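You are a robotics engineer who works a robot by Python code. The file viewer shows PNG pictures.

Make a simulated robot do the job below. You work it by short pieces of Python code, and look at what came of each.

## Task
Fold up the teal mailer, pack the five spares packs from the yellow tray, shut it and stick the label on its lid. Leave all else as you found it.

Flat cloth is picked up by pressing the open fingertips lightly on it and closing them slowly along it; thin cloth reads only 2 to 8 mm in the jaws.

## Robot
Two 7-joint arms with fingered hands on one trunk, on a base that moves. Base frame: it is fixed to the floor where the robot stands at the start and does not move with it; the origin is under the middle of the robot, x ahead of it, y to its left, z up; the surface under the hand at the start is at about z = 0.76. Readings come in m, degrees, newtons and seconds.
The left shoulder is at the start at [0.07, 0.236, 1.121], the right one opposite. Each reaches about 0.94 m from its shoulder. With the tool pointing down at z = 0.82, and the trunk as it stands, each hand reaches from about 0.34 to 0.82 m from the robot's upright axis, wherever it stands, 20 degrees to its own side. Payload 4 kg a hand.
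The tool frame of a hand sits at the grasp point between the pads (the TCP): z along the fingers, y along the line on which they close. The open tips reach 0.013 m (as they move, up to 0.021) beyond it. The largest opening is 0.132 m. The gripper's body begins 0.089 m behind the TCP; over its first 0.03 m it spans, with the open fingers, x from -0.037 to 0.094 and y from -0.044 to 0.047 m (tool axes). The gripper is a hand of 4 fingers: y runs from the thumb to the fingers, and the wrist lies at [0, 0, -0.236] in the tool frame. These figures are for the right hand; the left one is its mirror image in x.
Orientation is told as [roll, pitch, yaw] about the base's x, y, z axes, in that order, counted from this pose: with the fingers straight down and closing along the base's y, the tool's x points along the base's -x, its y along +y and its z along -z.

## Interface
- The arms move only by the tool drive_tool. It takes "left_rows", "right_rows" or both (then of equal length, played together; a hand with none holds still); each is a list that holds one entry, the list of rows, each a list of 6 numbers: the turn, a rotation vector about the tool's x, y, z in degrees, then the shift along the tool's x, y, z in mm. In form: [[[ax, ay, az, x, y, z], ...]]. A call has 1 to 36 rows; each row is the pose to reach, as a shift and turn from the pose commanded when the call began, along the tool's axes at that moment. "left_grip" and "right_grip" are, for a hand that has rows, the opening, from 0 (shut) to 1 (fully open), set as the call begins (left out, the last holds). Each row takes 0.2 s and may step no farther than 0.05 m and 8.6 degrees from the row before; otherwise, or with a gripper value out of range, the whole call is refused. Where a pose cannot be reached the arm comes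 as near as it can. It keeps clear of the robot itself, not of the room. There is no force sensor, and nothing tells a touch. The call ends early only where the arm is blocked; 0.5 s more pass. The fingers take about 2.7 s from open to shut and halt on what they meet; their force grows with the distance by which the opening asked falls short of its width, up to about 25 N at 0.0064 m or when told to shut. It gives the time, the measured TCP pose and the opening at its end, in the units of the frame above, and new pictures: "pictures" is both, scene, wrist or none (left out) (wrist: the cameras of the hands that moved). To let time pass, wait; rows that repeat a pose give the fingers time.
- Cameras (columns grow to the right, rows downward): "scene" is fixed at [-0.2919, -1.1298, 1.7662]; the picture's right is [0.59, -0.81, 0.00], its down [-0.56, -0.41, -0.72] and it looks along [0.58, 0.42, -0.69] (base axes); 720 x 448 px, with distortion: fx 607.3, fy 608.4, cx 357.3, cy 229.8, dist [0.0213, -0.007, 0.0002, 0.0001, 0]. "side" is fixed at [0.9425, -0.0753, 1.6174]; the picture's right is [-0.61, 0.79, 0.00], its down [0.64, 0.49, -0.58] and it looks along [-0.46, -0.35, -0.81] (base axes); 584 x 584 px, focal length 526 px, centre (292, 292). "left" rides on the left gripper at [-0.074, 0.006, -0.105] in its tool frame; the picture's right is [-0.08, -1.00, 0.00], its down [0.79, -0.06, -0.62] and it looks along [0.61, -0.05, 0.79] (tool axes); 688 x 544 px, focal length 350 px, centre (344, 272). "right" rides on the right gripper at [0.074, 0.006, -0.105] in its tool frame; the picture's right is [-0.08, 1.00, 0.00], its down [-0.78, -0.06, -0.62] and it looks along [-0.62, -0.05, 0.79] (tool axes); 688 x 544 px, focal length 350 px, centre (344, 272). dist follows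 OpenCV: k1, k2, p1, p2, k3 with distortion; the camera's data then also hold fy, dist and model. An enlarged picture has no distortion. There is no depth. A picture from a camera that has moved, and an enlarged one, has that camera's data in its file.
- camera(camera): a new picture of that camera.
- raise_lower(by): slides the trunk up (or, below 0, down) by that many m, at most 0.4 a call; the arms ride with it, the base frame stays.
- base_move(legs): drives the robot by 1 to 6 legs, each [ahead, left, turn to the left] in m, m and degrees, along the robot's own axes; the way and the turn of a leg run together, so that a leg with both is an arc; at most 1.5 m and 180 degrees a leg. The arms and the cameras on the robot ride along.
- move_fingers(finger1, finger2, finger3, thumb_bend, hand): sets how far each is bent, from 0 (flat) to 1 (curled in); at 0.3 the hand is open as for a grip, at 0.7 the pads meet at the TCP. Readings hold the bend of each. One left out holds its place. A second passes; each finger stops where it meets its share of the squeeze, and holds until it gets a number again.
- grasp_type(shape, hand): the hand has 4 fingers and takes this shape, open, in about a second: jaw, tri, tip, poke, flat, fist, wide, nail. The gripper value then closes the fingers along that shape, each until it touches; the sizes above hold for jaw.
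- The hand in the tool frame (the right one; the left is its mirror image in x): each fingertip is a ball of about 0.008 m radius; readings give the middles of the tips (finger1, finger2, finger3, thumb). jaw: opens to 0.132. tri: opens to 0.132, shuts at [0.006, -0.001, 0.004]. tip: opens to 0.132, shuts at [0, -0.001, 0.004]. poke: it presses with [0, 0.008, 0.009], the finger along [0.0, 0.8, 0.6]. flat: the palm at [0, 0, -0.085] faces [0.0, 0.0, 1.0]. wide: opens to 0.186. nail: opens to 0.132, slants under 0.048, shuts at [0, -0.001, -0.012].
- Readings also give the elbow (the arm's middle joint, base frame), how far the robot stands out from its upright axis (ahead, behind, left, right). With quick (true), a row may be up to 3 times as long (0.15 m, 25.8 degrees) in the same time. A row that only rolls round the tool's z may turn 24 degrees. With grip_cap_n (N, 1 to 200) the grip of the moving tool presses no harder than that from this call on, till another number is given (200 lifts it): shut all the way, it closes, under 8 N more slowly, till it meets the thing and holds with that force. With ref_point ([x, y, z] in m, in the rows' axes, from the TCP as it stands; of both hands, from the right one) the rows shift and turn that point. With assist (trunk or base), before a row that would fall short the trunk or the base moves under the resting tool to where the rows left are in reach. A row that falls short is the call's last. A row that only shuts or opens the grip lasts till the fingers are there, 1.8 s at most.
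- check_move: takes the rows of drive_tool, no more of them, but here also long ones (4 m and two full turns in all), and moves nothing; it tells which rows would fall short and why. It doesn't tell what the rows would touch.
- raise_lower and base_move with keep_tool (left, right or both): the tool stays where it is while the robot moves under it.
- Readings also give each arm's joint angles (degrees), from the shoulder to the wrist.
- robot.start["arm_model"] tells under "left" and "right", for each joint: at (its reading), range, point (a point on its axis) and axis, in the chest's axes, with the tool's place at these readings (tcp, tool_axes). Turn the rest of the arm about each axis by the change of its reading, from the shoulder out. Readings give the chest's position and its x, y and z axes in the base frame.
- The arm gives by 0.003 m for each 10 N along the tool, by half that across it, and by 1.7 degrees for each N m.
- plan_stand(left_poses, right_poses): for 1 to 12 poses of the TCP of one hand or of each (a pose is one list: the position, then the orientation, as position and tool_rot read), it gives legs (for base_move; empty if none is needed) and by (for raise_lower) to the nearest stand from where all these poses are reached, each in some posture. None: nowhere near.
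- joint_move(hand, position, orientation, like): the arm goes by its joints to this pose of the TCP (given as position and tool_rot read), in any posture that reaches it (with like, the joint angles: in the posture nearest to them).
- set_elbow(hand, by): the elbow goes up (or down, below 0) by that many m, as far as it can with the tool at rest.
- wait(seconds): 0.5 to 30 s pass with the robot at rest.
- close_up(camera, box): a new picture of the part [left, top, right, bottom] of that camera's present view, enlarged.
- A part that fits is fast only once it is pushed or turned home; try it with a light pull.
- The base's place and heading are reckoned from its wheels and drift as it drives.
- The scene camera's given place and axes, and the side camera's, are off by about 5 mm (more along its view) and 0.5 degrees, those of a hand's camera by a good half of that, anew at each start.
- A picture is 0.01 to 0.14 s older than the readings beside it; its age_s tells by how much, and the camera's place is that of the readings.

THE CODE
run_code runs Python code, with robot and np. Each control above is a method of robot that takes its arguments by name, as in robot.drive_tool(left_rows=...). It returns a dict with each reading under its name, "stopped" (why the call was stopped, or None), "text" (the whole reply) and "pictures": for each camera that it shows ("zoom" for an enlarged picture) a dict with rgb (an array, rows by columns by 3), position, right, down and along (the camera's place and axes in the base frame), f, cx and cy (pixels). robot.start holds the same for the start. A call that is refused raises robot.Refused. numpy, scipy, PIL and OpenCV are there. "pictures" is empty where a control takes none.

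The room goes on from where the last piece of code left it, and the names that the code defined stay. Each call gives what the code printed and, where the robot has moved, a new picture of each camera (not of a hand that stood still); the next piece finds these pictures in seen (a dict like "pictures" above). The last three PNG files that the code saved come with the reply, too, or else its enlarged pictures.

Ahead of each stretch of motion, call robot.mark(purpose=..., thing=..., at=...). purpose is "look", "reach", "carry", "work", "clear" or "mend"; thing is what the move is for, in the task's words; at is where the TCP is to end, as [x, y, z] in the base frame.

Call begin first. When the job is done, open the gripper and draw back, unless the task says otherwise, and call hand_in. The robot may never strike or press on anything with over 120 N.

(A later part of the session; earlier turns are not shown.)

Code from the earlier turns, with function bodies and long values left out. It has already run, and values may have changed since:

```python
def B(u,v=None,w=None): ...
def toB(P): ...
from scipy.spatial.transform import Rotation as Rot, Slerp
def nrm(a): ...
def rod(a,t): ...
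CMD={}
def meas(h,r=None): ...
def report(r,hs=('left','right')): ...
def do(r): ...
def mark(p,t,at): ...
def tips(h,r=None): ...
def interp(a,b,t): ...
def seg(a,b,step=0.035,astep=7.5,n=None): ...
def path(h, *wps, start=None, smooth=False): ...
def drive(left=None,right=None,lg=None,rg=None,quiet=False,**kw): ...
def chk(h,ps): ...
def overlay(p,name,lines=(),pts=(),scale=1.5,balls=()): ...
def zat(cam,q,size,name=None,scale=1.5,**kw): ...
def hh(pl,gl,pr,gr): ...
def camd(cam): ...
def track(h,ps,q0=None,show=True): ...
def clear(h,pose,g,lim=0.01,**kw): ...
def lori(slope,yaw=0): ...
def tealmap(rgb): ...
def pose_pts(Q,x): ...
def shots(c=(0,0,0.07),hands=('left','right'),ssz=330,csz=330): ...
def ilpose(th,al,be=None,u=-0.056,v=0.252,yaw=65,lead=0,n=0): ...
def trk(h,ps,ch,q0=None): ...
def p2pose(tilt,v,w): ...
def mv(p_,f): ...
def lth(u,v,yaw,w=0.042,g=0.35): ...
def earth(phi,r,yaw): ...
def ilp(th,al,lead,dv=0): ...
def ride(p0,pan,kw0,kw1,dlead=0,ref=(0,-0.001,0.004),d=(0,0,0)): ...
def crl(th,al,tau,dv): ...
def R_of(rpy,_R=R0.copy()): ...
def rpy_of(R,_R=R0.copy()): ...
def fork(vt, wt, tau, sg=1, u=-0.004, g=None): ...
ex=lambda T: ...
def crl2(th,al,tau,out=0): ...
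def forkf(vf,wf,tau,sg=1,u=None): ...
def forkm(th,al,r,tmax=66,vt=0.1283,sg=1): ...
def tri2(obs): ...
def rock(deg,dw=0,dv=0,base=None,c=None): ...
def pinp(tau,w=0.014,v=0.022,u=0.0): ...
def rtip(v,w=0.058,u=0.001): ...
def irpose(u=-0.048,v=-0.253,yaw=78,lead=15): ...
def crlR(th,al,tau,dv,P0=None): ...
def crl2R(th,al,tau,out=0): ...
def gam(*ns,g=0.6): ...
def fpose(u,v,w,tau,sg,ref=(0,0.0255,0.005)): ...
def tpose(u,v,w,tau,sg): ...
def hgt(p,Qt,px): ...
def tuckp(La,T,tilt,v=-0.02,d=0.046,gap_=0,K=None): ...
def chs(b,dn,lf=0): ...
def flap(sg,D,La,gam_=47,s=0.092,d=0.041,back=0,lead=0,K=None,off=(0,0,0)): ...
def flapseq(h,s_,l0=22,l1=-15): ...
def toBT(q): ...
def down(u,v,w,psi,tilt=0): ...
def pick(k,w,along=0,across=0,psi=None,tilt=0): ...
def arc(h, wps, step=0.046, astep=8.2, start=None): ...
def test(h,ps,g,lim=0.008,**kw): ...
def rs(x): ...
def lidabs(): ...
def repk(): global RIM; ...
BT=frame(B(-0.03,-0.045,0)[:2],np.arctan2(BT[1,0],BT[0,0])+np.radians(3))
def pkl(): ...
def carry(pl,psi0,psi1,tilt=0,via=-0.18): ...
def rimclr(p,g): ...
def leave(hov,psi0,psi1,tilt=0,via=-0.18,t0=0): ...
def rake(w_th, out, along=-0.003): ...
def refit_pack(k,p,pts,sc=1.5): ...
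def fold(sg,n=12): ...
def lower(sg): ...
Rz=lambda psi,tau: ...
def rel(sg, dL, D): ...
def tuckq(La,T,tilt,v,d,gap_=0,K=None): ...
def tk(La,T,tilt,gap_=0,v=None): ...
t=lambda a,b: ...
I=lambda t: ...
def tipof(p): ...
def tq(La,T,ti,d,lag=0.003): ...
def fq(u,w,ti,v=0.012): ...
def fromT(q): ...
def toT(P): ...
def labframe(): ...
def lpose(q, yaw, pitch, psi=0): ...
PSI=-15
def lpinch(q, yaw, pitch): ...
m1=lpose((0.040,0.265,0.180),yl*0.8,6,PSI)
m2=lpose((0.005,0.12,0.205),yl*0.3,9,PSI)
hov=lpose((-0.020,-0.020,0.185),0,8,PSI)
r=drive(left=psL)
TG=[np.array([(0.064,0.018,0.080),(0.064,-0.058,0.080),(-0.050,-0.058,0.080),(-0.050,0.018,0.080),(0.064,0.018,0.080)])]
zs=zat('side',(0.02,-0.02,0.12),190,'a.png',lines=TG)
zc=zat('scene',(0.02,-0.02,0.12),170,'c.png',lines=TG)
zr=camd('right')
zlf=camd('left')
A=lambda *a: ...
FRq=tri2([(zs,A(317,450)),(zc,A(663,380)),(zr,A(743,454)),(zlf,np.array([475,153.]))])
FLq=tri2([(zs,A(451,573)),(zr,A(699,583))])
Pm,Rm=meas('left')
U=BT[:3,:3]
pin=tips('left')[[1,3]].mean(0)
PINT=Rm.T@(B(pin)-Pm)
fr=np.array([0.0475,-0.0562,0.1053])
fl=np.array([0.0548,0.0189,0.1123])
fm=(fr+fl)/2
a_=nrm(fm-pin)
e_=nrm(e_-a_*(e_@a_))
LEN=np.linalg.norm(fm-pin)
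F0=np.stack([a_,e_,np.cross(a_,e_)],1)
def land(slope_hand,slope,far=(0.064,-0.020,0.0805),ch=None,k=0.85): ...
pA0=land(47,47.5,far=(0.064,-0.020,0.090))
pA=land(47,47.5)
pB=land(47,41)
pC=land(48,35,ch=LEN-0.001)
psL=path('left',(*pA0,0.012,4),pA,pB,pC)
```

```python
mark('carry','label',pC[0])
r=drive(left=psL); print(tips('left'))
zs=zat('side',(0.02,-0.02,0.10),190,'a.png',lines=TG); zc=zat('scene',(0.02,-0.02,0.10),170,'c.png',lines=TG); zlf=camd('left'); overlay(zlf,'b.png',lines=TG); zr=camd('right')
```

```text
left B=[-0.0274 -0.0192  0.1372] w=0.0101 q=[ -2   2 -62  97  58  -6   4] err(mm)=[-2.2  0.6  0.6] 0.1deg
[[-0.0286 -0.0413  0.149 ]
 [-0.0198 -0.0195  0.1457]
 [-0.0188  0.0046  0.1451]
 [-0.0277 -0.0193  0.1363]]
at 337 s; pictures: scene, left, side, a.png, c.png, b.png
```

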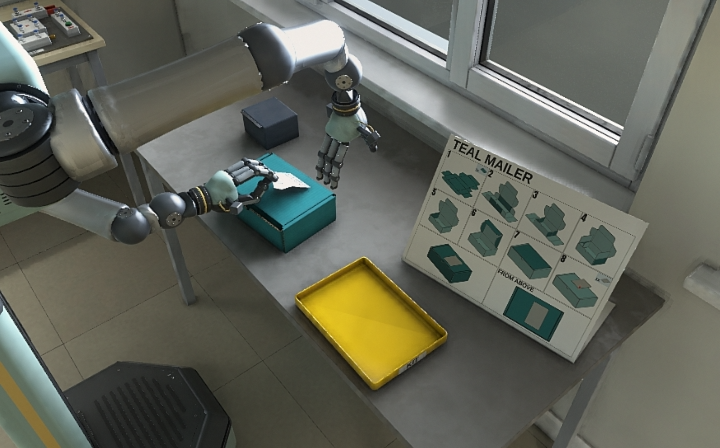

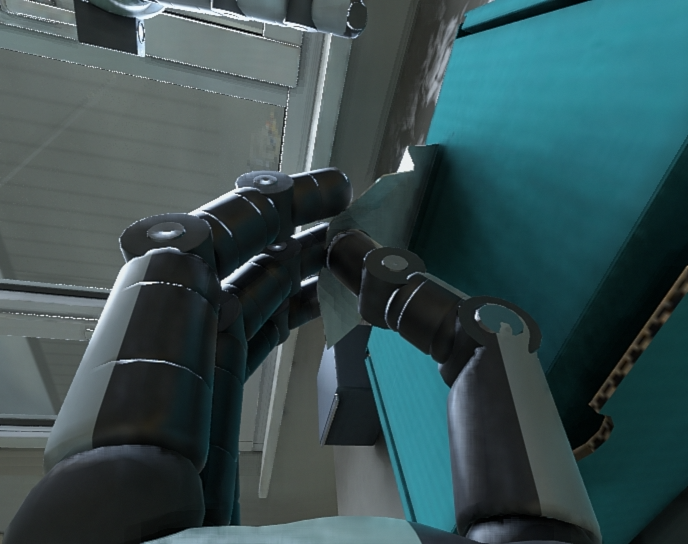

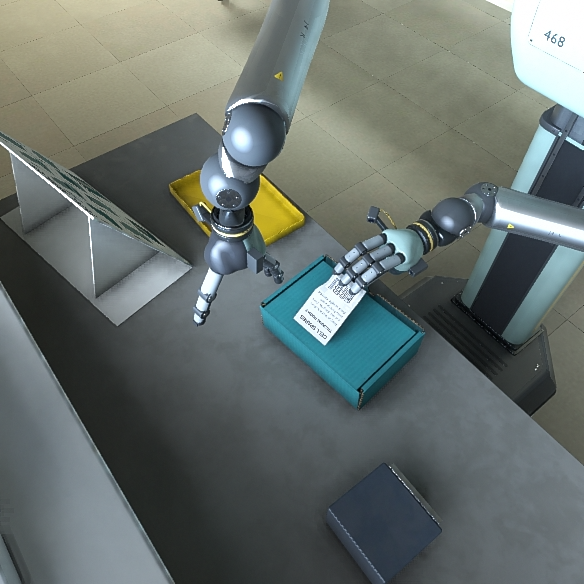

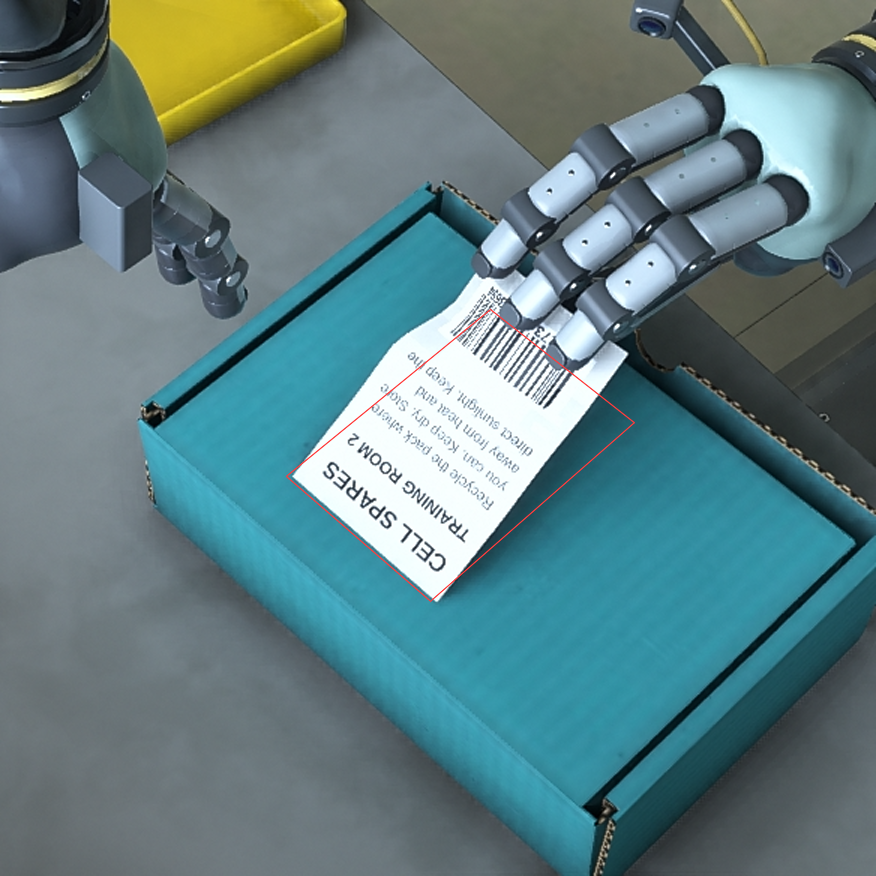

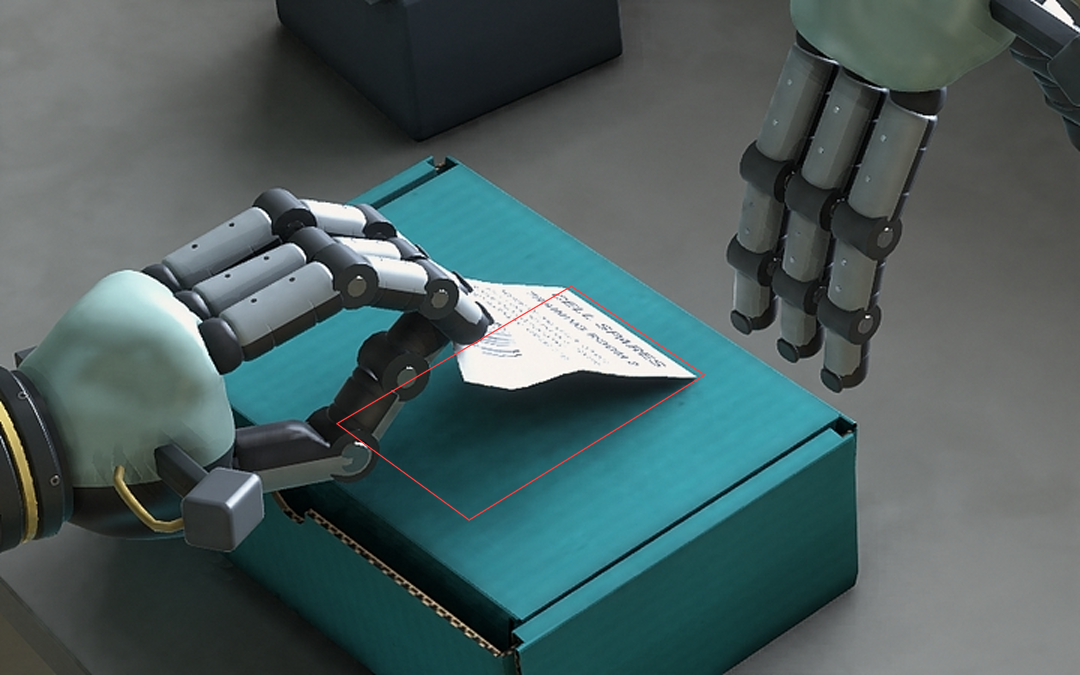

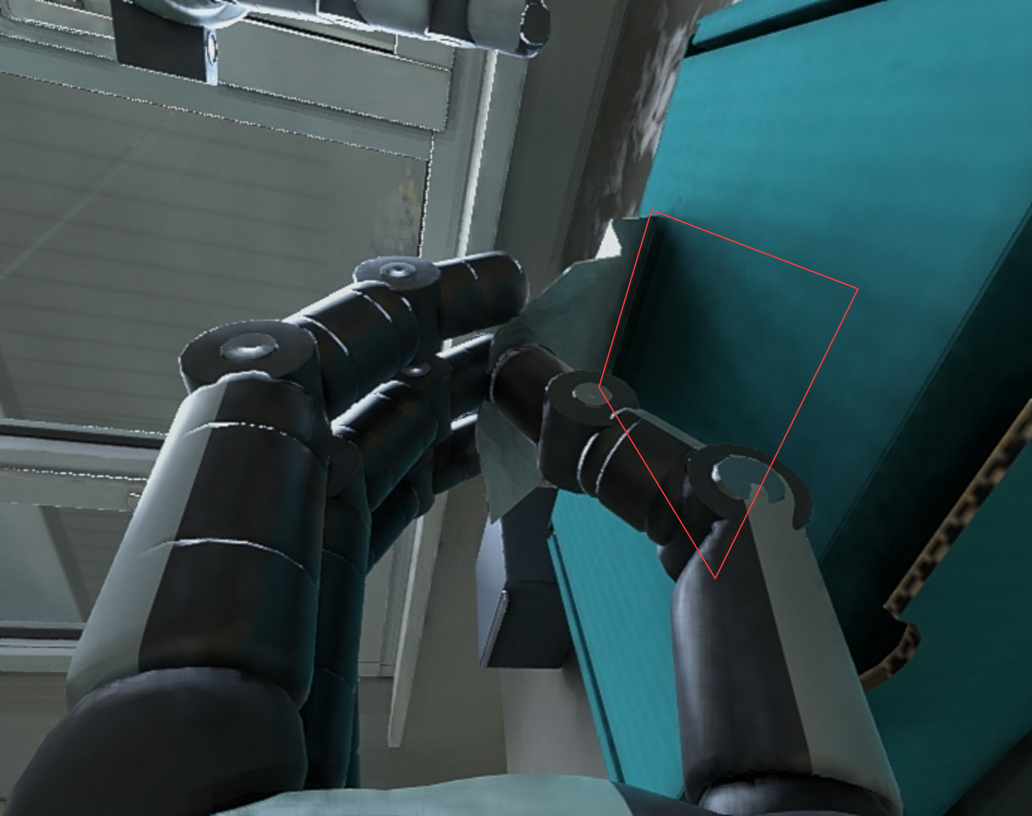

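```python
c=CMD['left']; Rn=rod(BT[:3,1],np.radians(10))@c[1]
pD=(B(np.array([-0.021,-0.020,0.1315]))-Rn@PINT,Rn)
print((U.T@Rn[:,2]).round(2),clear('left',pD,0.0,0.015),'|',clear('left',pD,0.1,0.015),'|',clear('left',pD,0.15,0.015))
VL=-0.0205
psR=arc('right',[fq(0.052,0.128,4,-0.055),fq(0.048,0.104,4,VL)],step=0.03)+[fq(0.048,0.093,4,VL),fq(0.048,0.0855,4,VL)]
test('right',psR,1.0,0.004); print([hh(pD,0.1,p,1.0) for p in psR])
psL=seg(c,pD,n=len(psR)-1); track('left',psL)
```

```text
[ 0.95 -0.19 -0.26] F:th.1.00 10, L:th.1.00 12, T:th.1.00 12 | F:th.1.00 6, L:th.1.25 9, T:th.1.25 9 | F:th.1.00 3, L:th.1.25 7, T:th.1.25 7
6 [ 0.121 -0.02   0.096] L:f1.3.00 -2
7 rows, max step [0.026 0.   ]
right max err 0.0 min margin 16 end q [  88.   -2. -114.   44.  -68.   12.  -47.] elbow [-0.14 -0.15  0.49]
['f1.3.00-f3.3.00 68', 'f1.3.00-f3.2.75 59', 'f2.3.00-f3.2.75 53', 'f3.3.00-f3.2.25 48', 'f3.3.00-f3.2.00 46', 'f3.3.00-f3.2.00 48', 'f3.3.00-f3.1.75 50']
left max err 0.0 min margin 22 end q [ -4.  -1. -58. 101.  56. -18.  -1.] elbow [-0.45  0.29  0.17]
at 337 s; pictures: none, as the robot has not moved
```

```python
mark('work','label on the lid',psR[-1][0])
r=drive(left=psL,right=psR); print(tips('left'),tips('right'))
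zs=zat('side',(0.02,-0.02,0.10),190,'a.png',lines=TG); zc=zat('scene',(0.02,-0.02,0.10),170,'c.png',lines=TG); zlf=camd('left'); overlay(zlf,'b.png',lines=TG); gam('b.png')
```

```text
left B=[-0.0252 -0.0188  0.1286] w=0.0101 q=[ -3   0 -60 102  58 -18   0] err(mm)=[0.1 1.1 0.2] 0.2deg
right B=[ 0.1208 -0.0215  0.0971] w=0.1319 q=[  93   -2 -126   50  -60   21  -38] err(mm)=[-0.1 -1.   1.5] 0.4deg
[[-0.0243 -0.0409  0.1405]
 [-0.0161 -0.0191  0.1356]
 [-0.0153  0.005   0.1347]
 [-0.0256 -0.0188  0.1278]] [[ 0.0473 -0.0447  0.0876]
 [ 0.0474 -0.0216  0.088 ]
 [ 0.0466  0.0014  0.088 ]
 [ 0.1976 -0.0212  0.0984]]
at 339 s; pictures: scene, right, left, side, a.png, c.png, b.png
```

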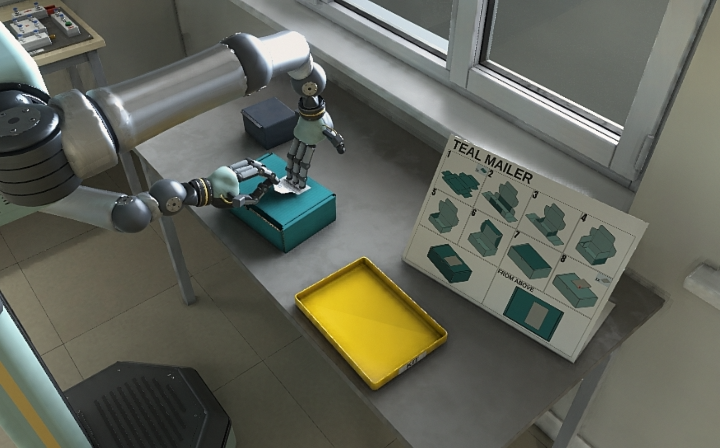

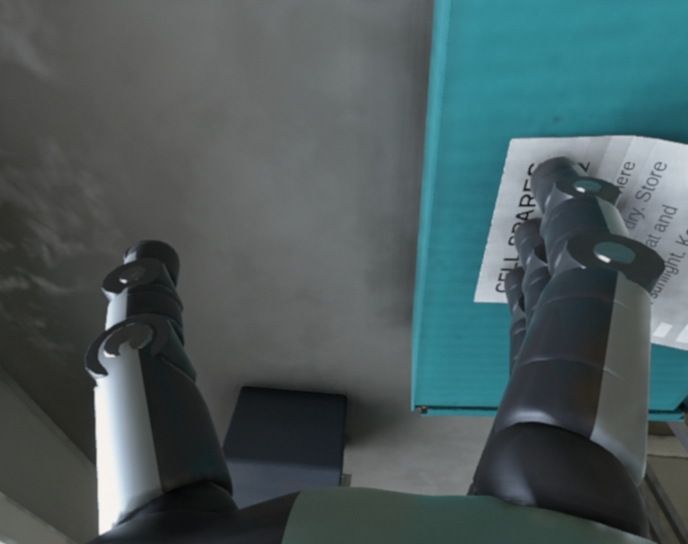

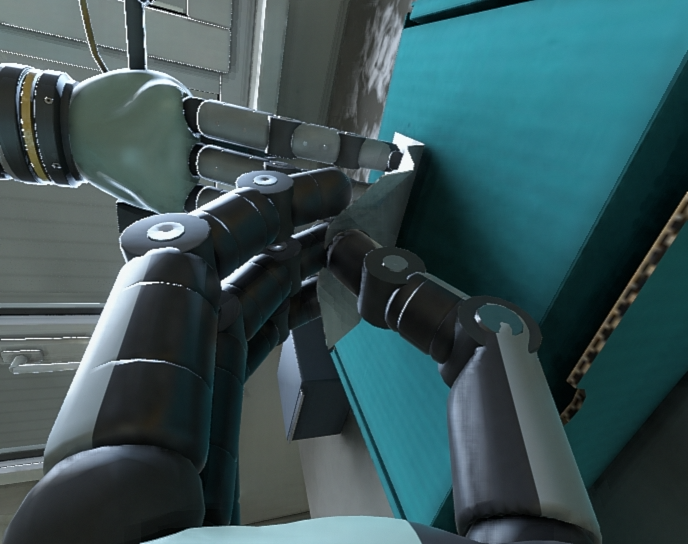

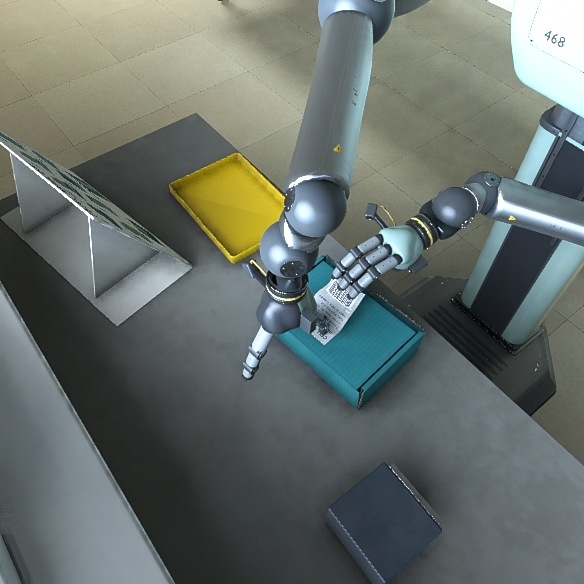

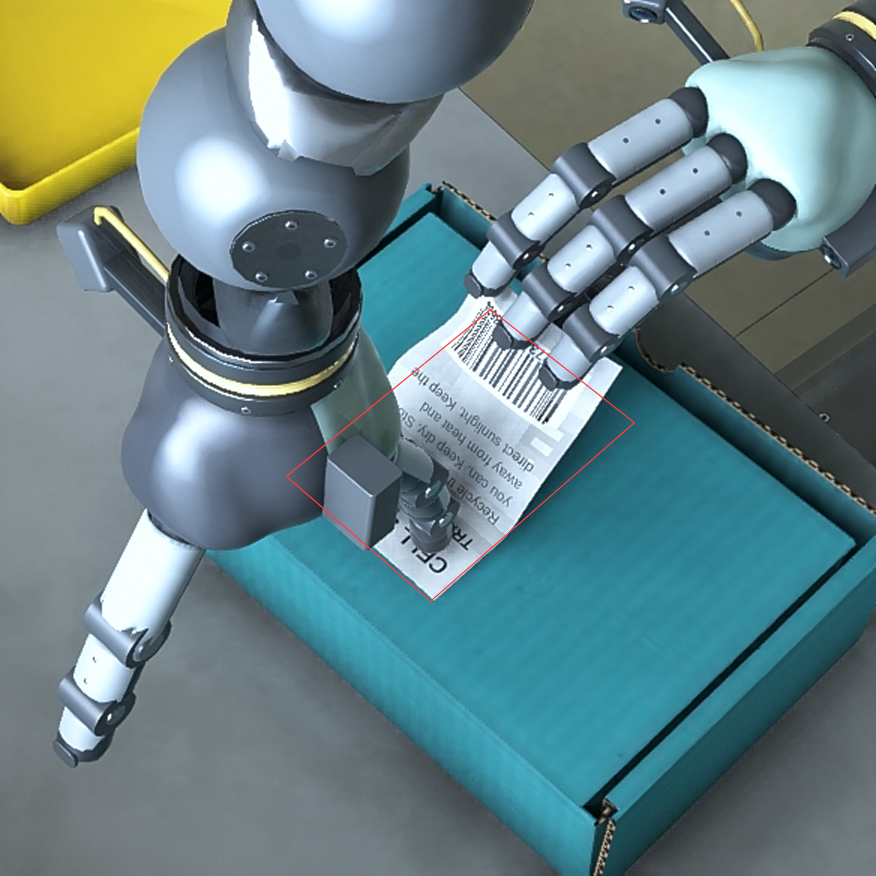

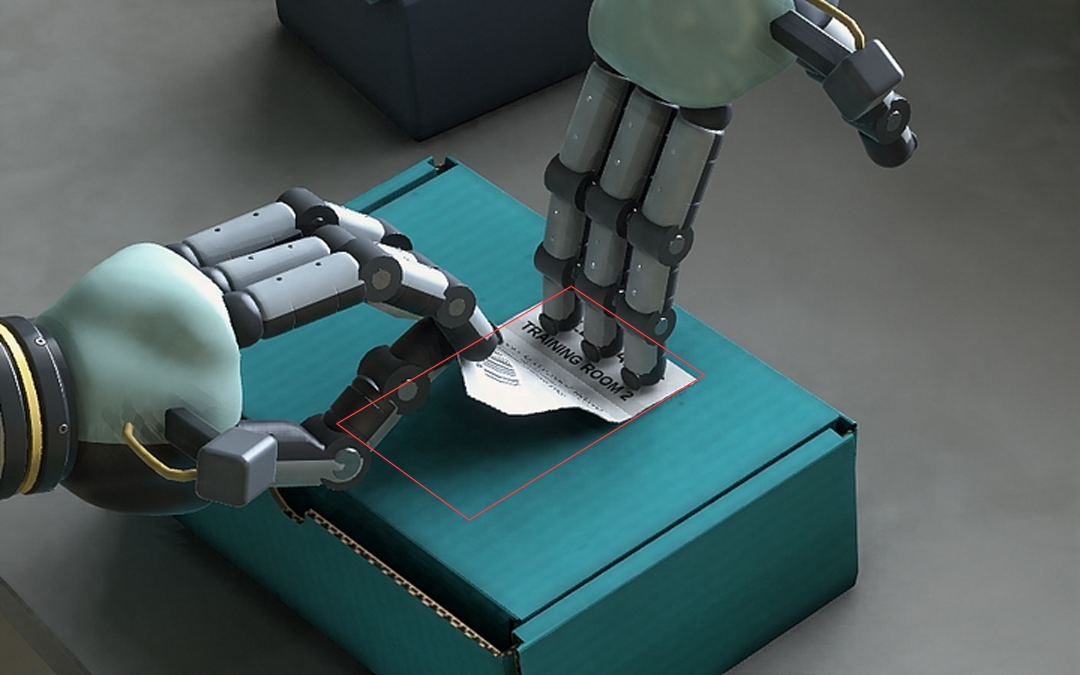

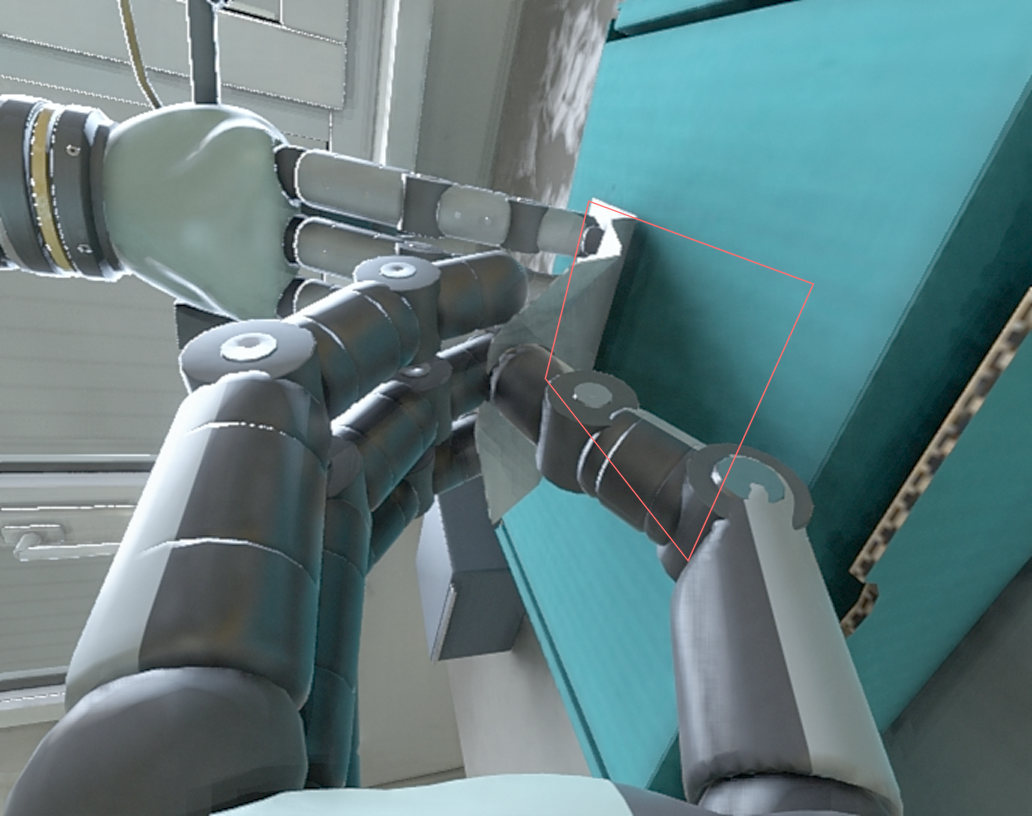

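```python
c=CMD['left']
w1=(B(-0.050,-0.016,0.134),c[1]); w2=(B(-0.082,0.0,0.146),rod([0,0,1.],np.radians(-6))@c[1]); w3=lpose((-0.105,0.10,0.18),-8,22,PSI); w4=lpose((-0.10,0.25,0.21),-8,28,PSI)
psL=seg(c,w1,n=2)+arc('left',[w2,w3,w4],step=0.04,start=w1); test('left',psL,0.12,0.008); chk('left',psL)
```

```text
11 rows, max step [0.036 4.903]
left max err 53.6 min margin 0 end q [ -2.  78. -64. 144.  45. -36.  41.] elbow [-0.39  0.65  0.42]
left hand would fall short: row 8, 9, 10, 11 (row 8: joint 4 at its end (1 is at the shoulder); short by 0.011 m and 0.0 degrees; the last pose is in reach with the trunk moved by 0.05 m; with assist the robot looks for a place from which the rows are in reach)
left fingertips at the last pose, as now bent (base frame): [[0.418, -0.074, 0.976], [0.432, -0.056, 0.972], [0.442, -0.035, 0.972], [0.423, -0.052, 0.966]]
at 339 s; pictures: scene, side
```

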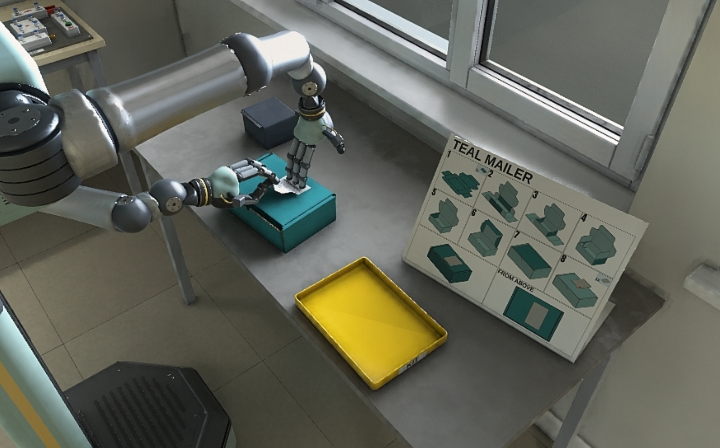

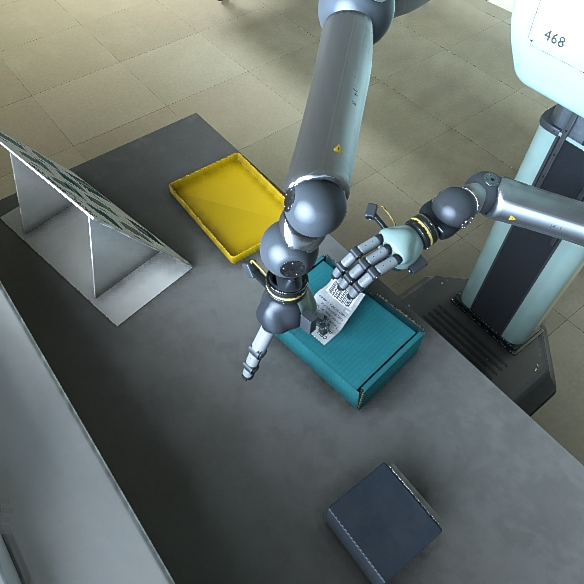

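```python
w3=lpose((-0.078,0.10,0.165),-16,18,PSI); w4=lpose((-0.03,0.25,0.175),-28,20,PSI)
psL=seg(c,w1,n=2)+arc('left',[w2,w3,w4],step=0.04,start=w1); test('left',psL,0.12,0.008); chk('left',psL); print([clear('left',p,0.6,0.02) for p in psL[4:]])
```

```text
11 rows, max step [0.036 6.992]
left max err 0.0 min margin 10 end q [ -2.  79. -46. 127.  16.  -5.  58.] elbow [-0.38  0.65  0.42]
every row is in reach
left fingertips at the last pose, as now bent (base frame): [[0.479, -0.08, 0.941], [0.499, -0.069, 0.938], [0.515, -0.052, 0.939], [0.492, -0.062, 0.931]]
['', '', '', '', '', '', '']
at 339 s; pictures: scene, side
```

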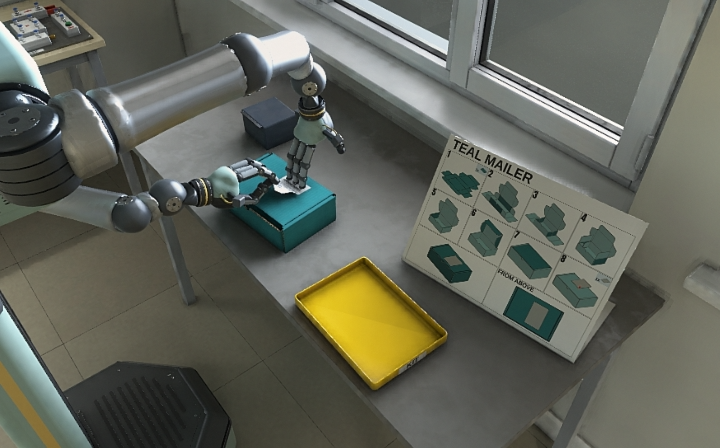

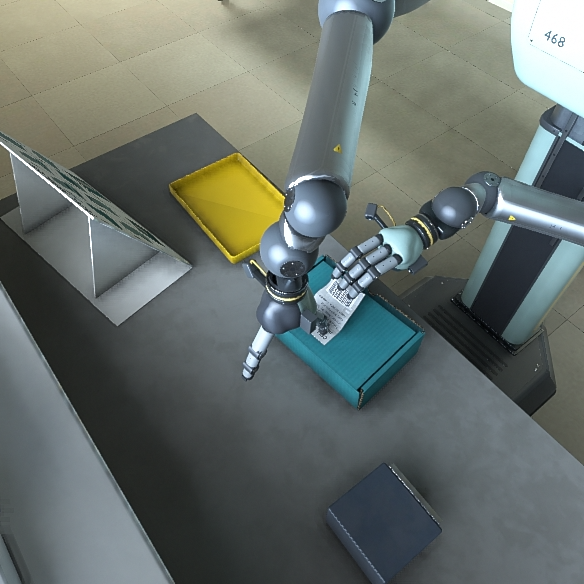

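```python
mark('clear','label',w4[0])
r=drive(left=[CMD['left']],lg=0.13); print(np.round(r['left_fingertips'],4))
if r['left_gripper_width']>0.008:
    r=drive(left=psL); report(r,('right',))
zs=zat('side',(0.01,-0.02,0.09),190,'a.png',lines=TG); zc=zat('scene',(0.01,-0.02,0.09),150,'c.png',lines=TG); zr=camd('right'); overlay(zr,'b.png',lines=TG)
```

```text
left B=[-0.0258 -0.0213  0.1279] w=0.0177 q=[ -3   0 -60 102  58 -18   0] err(mm)=[-0.5 -1.5 -0.5] 0.2deg
[[-0.0228  0.0173  0.0055]
 [ 0.0004  0.0178  0.0054]
 [ 0.0231  0.0172  0.0036]
 [ 0.0003 -0.0195  0.0037]]
left B=[-0.0293  0.2509  0.1745] w=0.0181 q=[ -1  80 -48 128  17  -5  58] err(mm)=[ 0.7  0.9 -0.5] 0.2deg
right B=[ 0.1206 -0.0203  0.0973] w=0.1320 q=[  92   -2 -126   50  -60   21  -38] err(mm)=[-0.4  0.2  1.7] 0.4deg
at 346 s; pictures: scene, left, side, a.png, c.png, b.png
```

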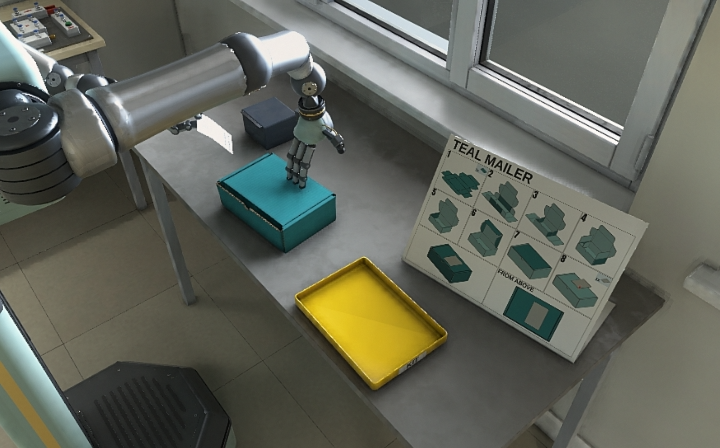

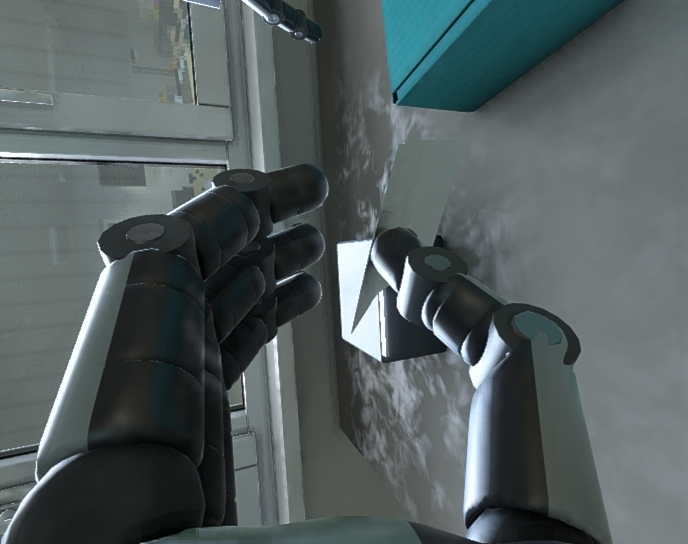

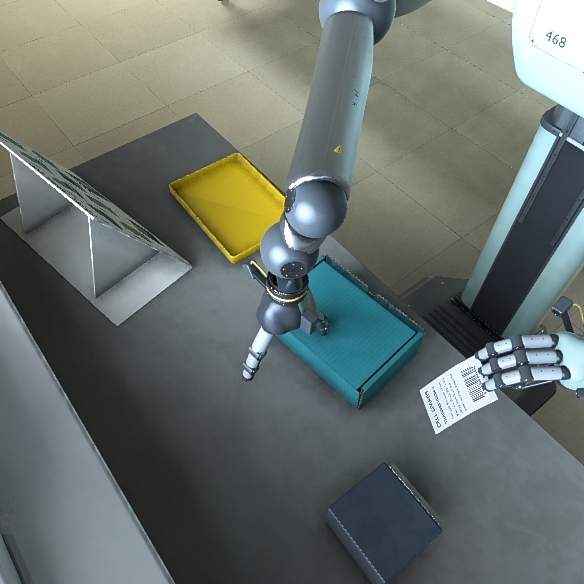

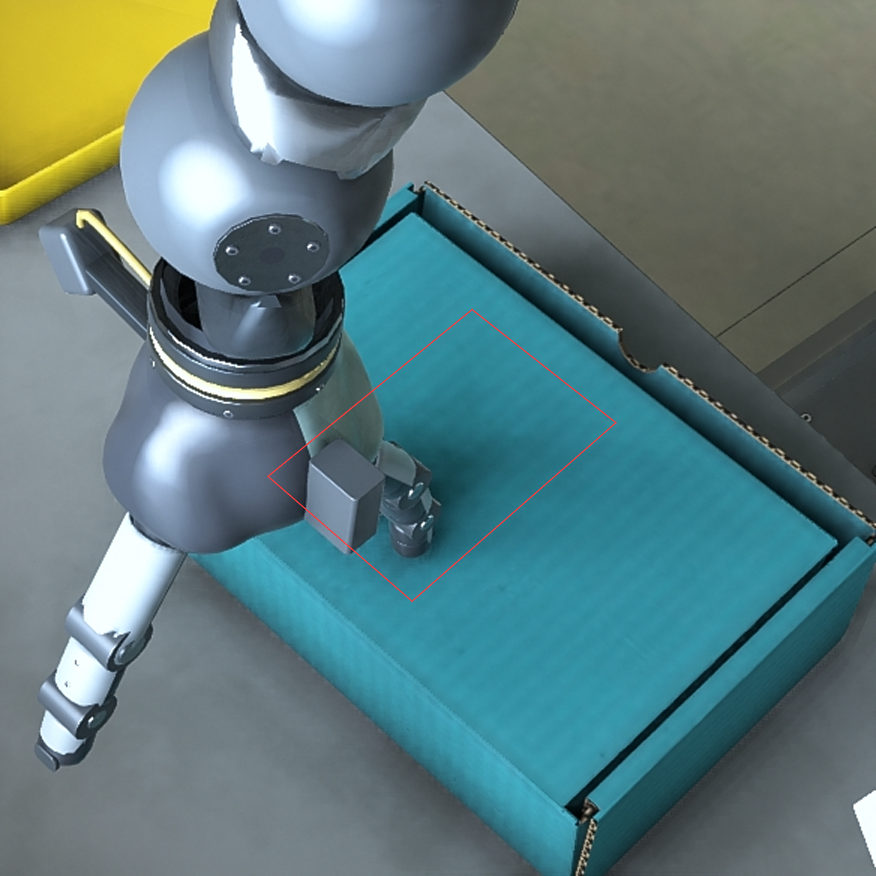

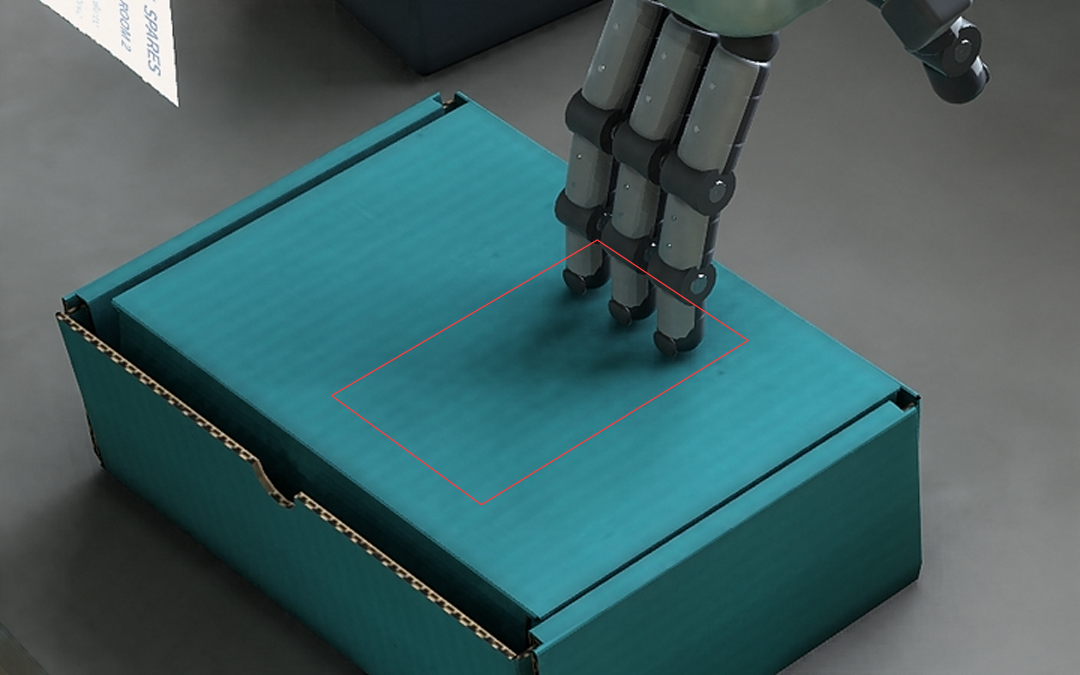

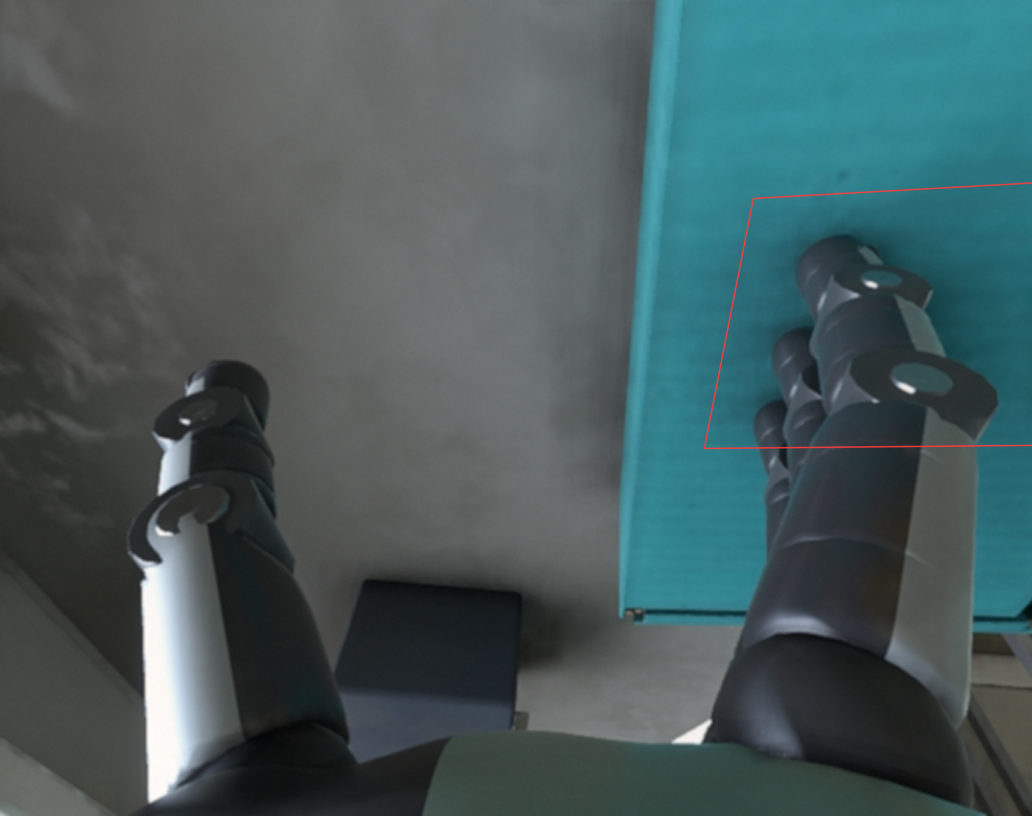

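```python
qc=np.array([0.0,0.225,0.135])
zs=zat('side',qc,150,'a.png',balls=tips('left')); zc=zat('scene',qc,110,'c.png',balls=tips('left')); zlf=zat('left',qc,344,'b.png'); gam('b.png')
print(tips('left'),tips('right'))
```

```text
[[-0.0356  0.2276  0.191 ]
 [-0.0201  0.2448  0.1894]
 [-0.0063  0.2628  0.1875]
 [-0.0329  0.2517  0.1566]] [[ 0.047  -0.0436  0.0877]
 [ 0.0471 -0.0205  0.0881]
 [ 0.0468  0.0022  0.0868]
 [ 0.1974 -0.02    0.0987]]
at 346 s; pictures: a.png, c.png, b.png
```

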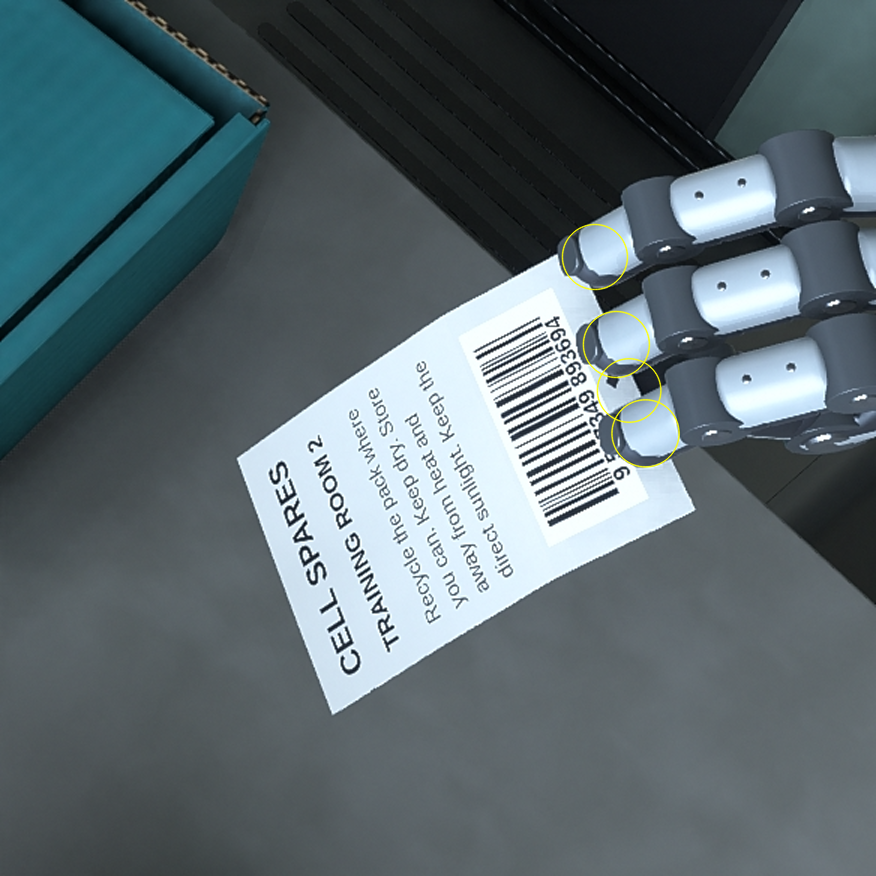

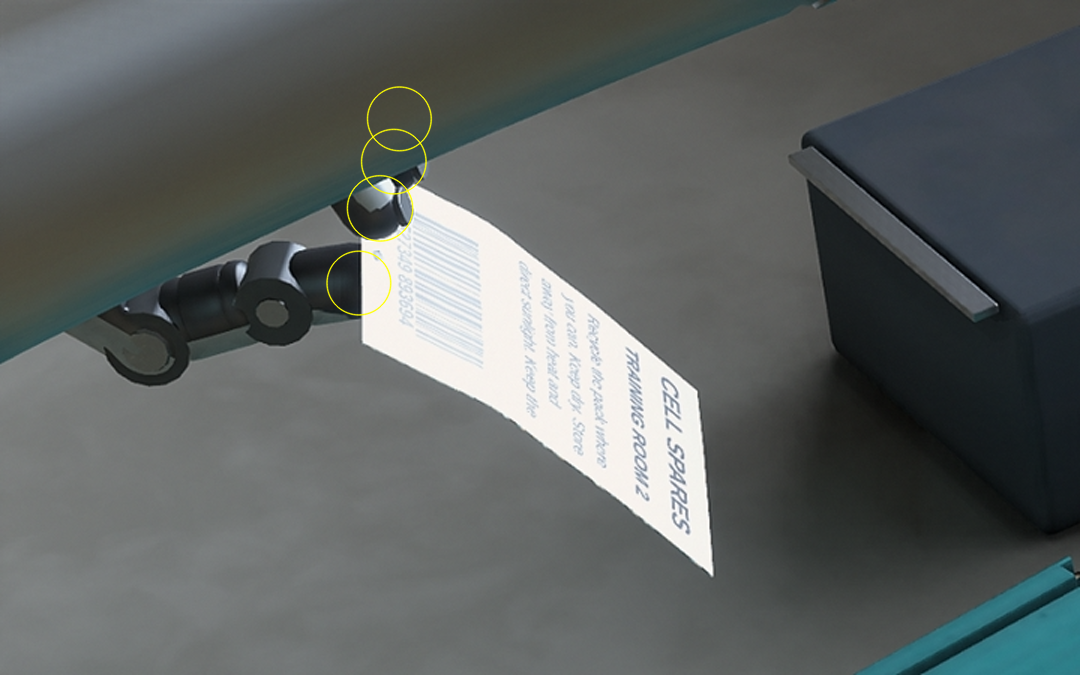

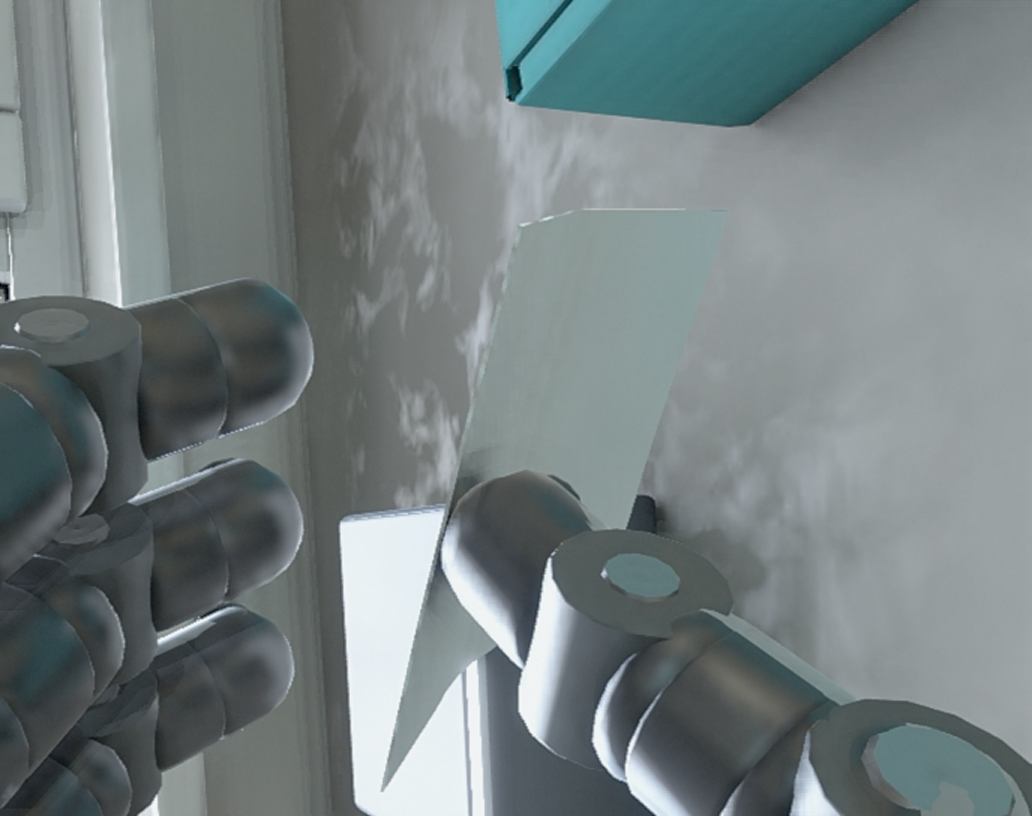

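```python
FRq=tri2([(zs,A(237,459)),(zc,A(713,576)),(zlf,A(727,211))]); FLq=tri2([(zs,A(332,714)),(zc,A(697,391))]); NLq=tri2([(zs,A(695,510)),(zlf,A(383,793))]); NRq=tri2([(zc,A(363,341)),(zlf,A(520,228))])
for q in (FRq,FLq,NLq,NRq): print(q)
fr,fl,nl,nr=FRq[0],FLq[0],NLq[0],NRq[0]
print('att',tri2([(zs,A(612,381)),(zc,A(377,256))]))
print('kinkR',tri2([(zs,A(440,318)),(zc,A(497,407))]),'kinkL',tri2([(zs,A(556,575)),(zc,A(492,226))]))
Pm,Rm=meas('left'); pin=(nl+nr)/2; PINT=Rm.T@(B(pin)-Pm); fm=(fr+fl)/2
a_=nrm(fm-pin); e_=nrm(fl-fr); print(a_,e_,a_@e_,nrm(nl-nr)); e_=nrm(e_-a_*(e_@a_)); LEN=np.linalg.norm(fm-pin); F0=np.stack([a_,e_,np.cross(a_,e_)],1)
print(LEN,np.degrees(np.arcsin(-a_[2])),PINT)
for sh,sl in ((45,45),(45,35),(50,30),(55,28)):
    p=land(sh,sl); print(sh,sl,toB(p[0]).round(4),(U.T@p[1][:,2]).round(2),(U.T@p[1][:,1]).round(2),clear('left',p,0.13,0.02))
```

```text
(array([0.0115, 0.1829, 0.0775]), [array([ 0.9, -0.4]), array([0.4, 1.1]), array([-1.7,  1.2])])
(array([0.0545, 0.2456, 0.0835]), [array([ 1. , -0.1]), array([ 0.7, -0.1])])
(array([-0.0095,  0.2818,  0.1688]), [array([0.7, 0.4]), array([-0.1, -1.3])])
(array([-0.0525,  0.2195,  0.1638]), [array([-0.5,  1.1]), array([-3.1,  1.5])])
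att (array([-0.0278,  0.2481,  0.1639]), [array([ 1.5, -0.2]), array([1.2, 0.1])])
kinkR (array([-0.0271,  0.2047,  0.1391]), [array([ 2.2, -0.3]), array([2. , 0.3])]) kinkL (array([0.0151, 0.2665, 0.1444]), [array([-0.7,  0.1]), array([-0.9, -0.5])])
[ 0.5661 -0.322  -0.7589] [0.5638 0.8221 0.0787] -0.005228189032855106 [0.5668 0.8212 0.0659]
0.11306016097635807 49.36626468868119 [-0.0005 -0.0082  0.0017]
45 45 [-0.0153 -0.0183  0.1686] [ 0.95 -0.18 -0.24] [0.26 0.11 0.96] 
45 35 [-0.028  -0.0183  0.1535] [ 0.95 -0.18 -0.24] [0.26 0.11 0.96] 
50 30 [-0.0326 -0.0183  0.1451] [ 0.93 -0.18 -0.32] [0.34 0.11 0.93] 
55 28 [-0.0338 -0.0183  0.1415] [ 0.9  -0.18 -0.4 ] [0.42 0.11 0.9 ]
at 346 s; pictures: none, as the robot has not moved
```

```python
c=CMD['left']; FAR=(0.064,-0.020)
h1=land(46,46.5,far=(*FAR,0.100)); pA=land(46,46.5,far=(*FAR,0.0805)); pB=land(47,39,far=(*FAR,0.0805)); pC=land(50,32,far=(*FAR,0.0805),ch=LEN-0.001)
m1=interp(c,h1,0.12); m1=(B(-0.026,0.225,0.200),m1[1]); m2=interp(c,h1,0.6); m2=(B(-0.018,0.08,0.205),m2[1])
psL=arc('left',[m1,m2,h1],step=0.032,astep=6)+seg(h1,pA,n=2)+[pB,pC]; test('left',psL,0.13,0.008); chk('left',psL)
FT=[Rm.T@(B(q)-Pm) for q in (fr,fl)]
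print([[toB(p[0]+p[1]@f).round(3).tolist() for f in FT] for p in psL])
psR=arc('right',[fq(0.050,0.105,4,VL),fq(0.066,0.138,4,VL-0.01)],step=0.02); test('right',psR,1.0,0.004)
print([hh(p,0.13,psR[-1],1.0) for p in psL[-6:]])
```

```text
14 rows, max step [0.03  4.366]
left max err 0.0 min margin 10 end q [ -4.  -3. -58. 106.  60. -24.  -8.] elbow [-0.45  0.28  0.17]
every row is in reach
left fingertips at the last pose, as now bent (base frame): [[0.458, -0.35, 0.923], [0.465, -0.328, 0.919], [0.471, -0.306, 0.915], [0.451, -0.33, 0.887]]
[[[0.016, 0.17, 0.096], [0.056, 0.234, 0.102]], [[0.025, 0.144, 0.106], [0.06, 0.211, 0.111]], [[0.031, 0.116, 0.108], [0.063, 0.185, 0.113]], [[0.036, 0.088, 0.11], [0.064, 0.159, 0.114]], [[0.041, 0.06, 0.111], [0.064, 0.133, 0.115]], [[0.046, 0.033, 0.112], [0.065, 0.107, 0.115]], [[0.051, 0.006, 0.112], [0.065, 0.081, 0.114]], [[0.057, -0.019, 0.109], [0.065, 0.056, 0.11]], [[0.062, -0.045, 0.104], [0.065, 0.032, 0.104]], [[0.065, -0.058, 0.101], [0.065, 0.018, 0.101]], [[0.065, -0.058, 0.091], [0.065, 0.018, 0.091]], [[0.065, -0.058, 0.081], [0.065, 0.018, 0.081]], [[0.053, -0.058, 0.069], [0.053, 0.018, 0.069]], [[0.042, -0.058, 0.053], [0.042, 0.018, 0.053]]]
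4 rows, max step [0.018 0.   ]
right max err 0.0 min margin 15 end q [  94.   -2. -118.   43.  -69.   20.  -47.] elbow [-0.14 -0.14  0.52]
['f3.3.00-f3.1.25 64', 'f3.3.00-f3.1.50 60', 'f3.3.00-f3.1.75 57', 'f3.3.00-f3.2.00 55', 'f3.3.00-f3.2.00 62', 'f3.3.00-f3.2.50 68']
at 346 s; pictures: scene, side
```

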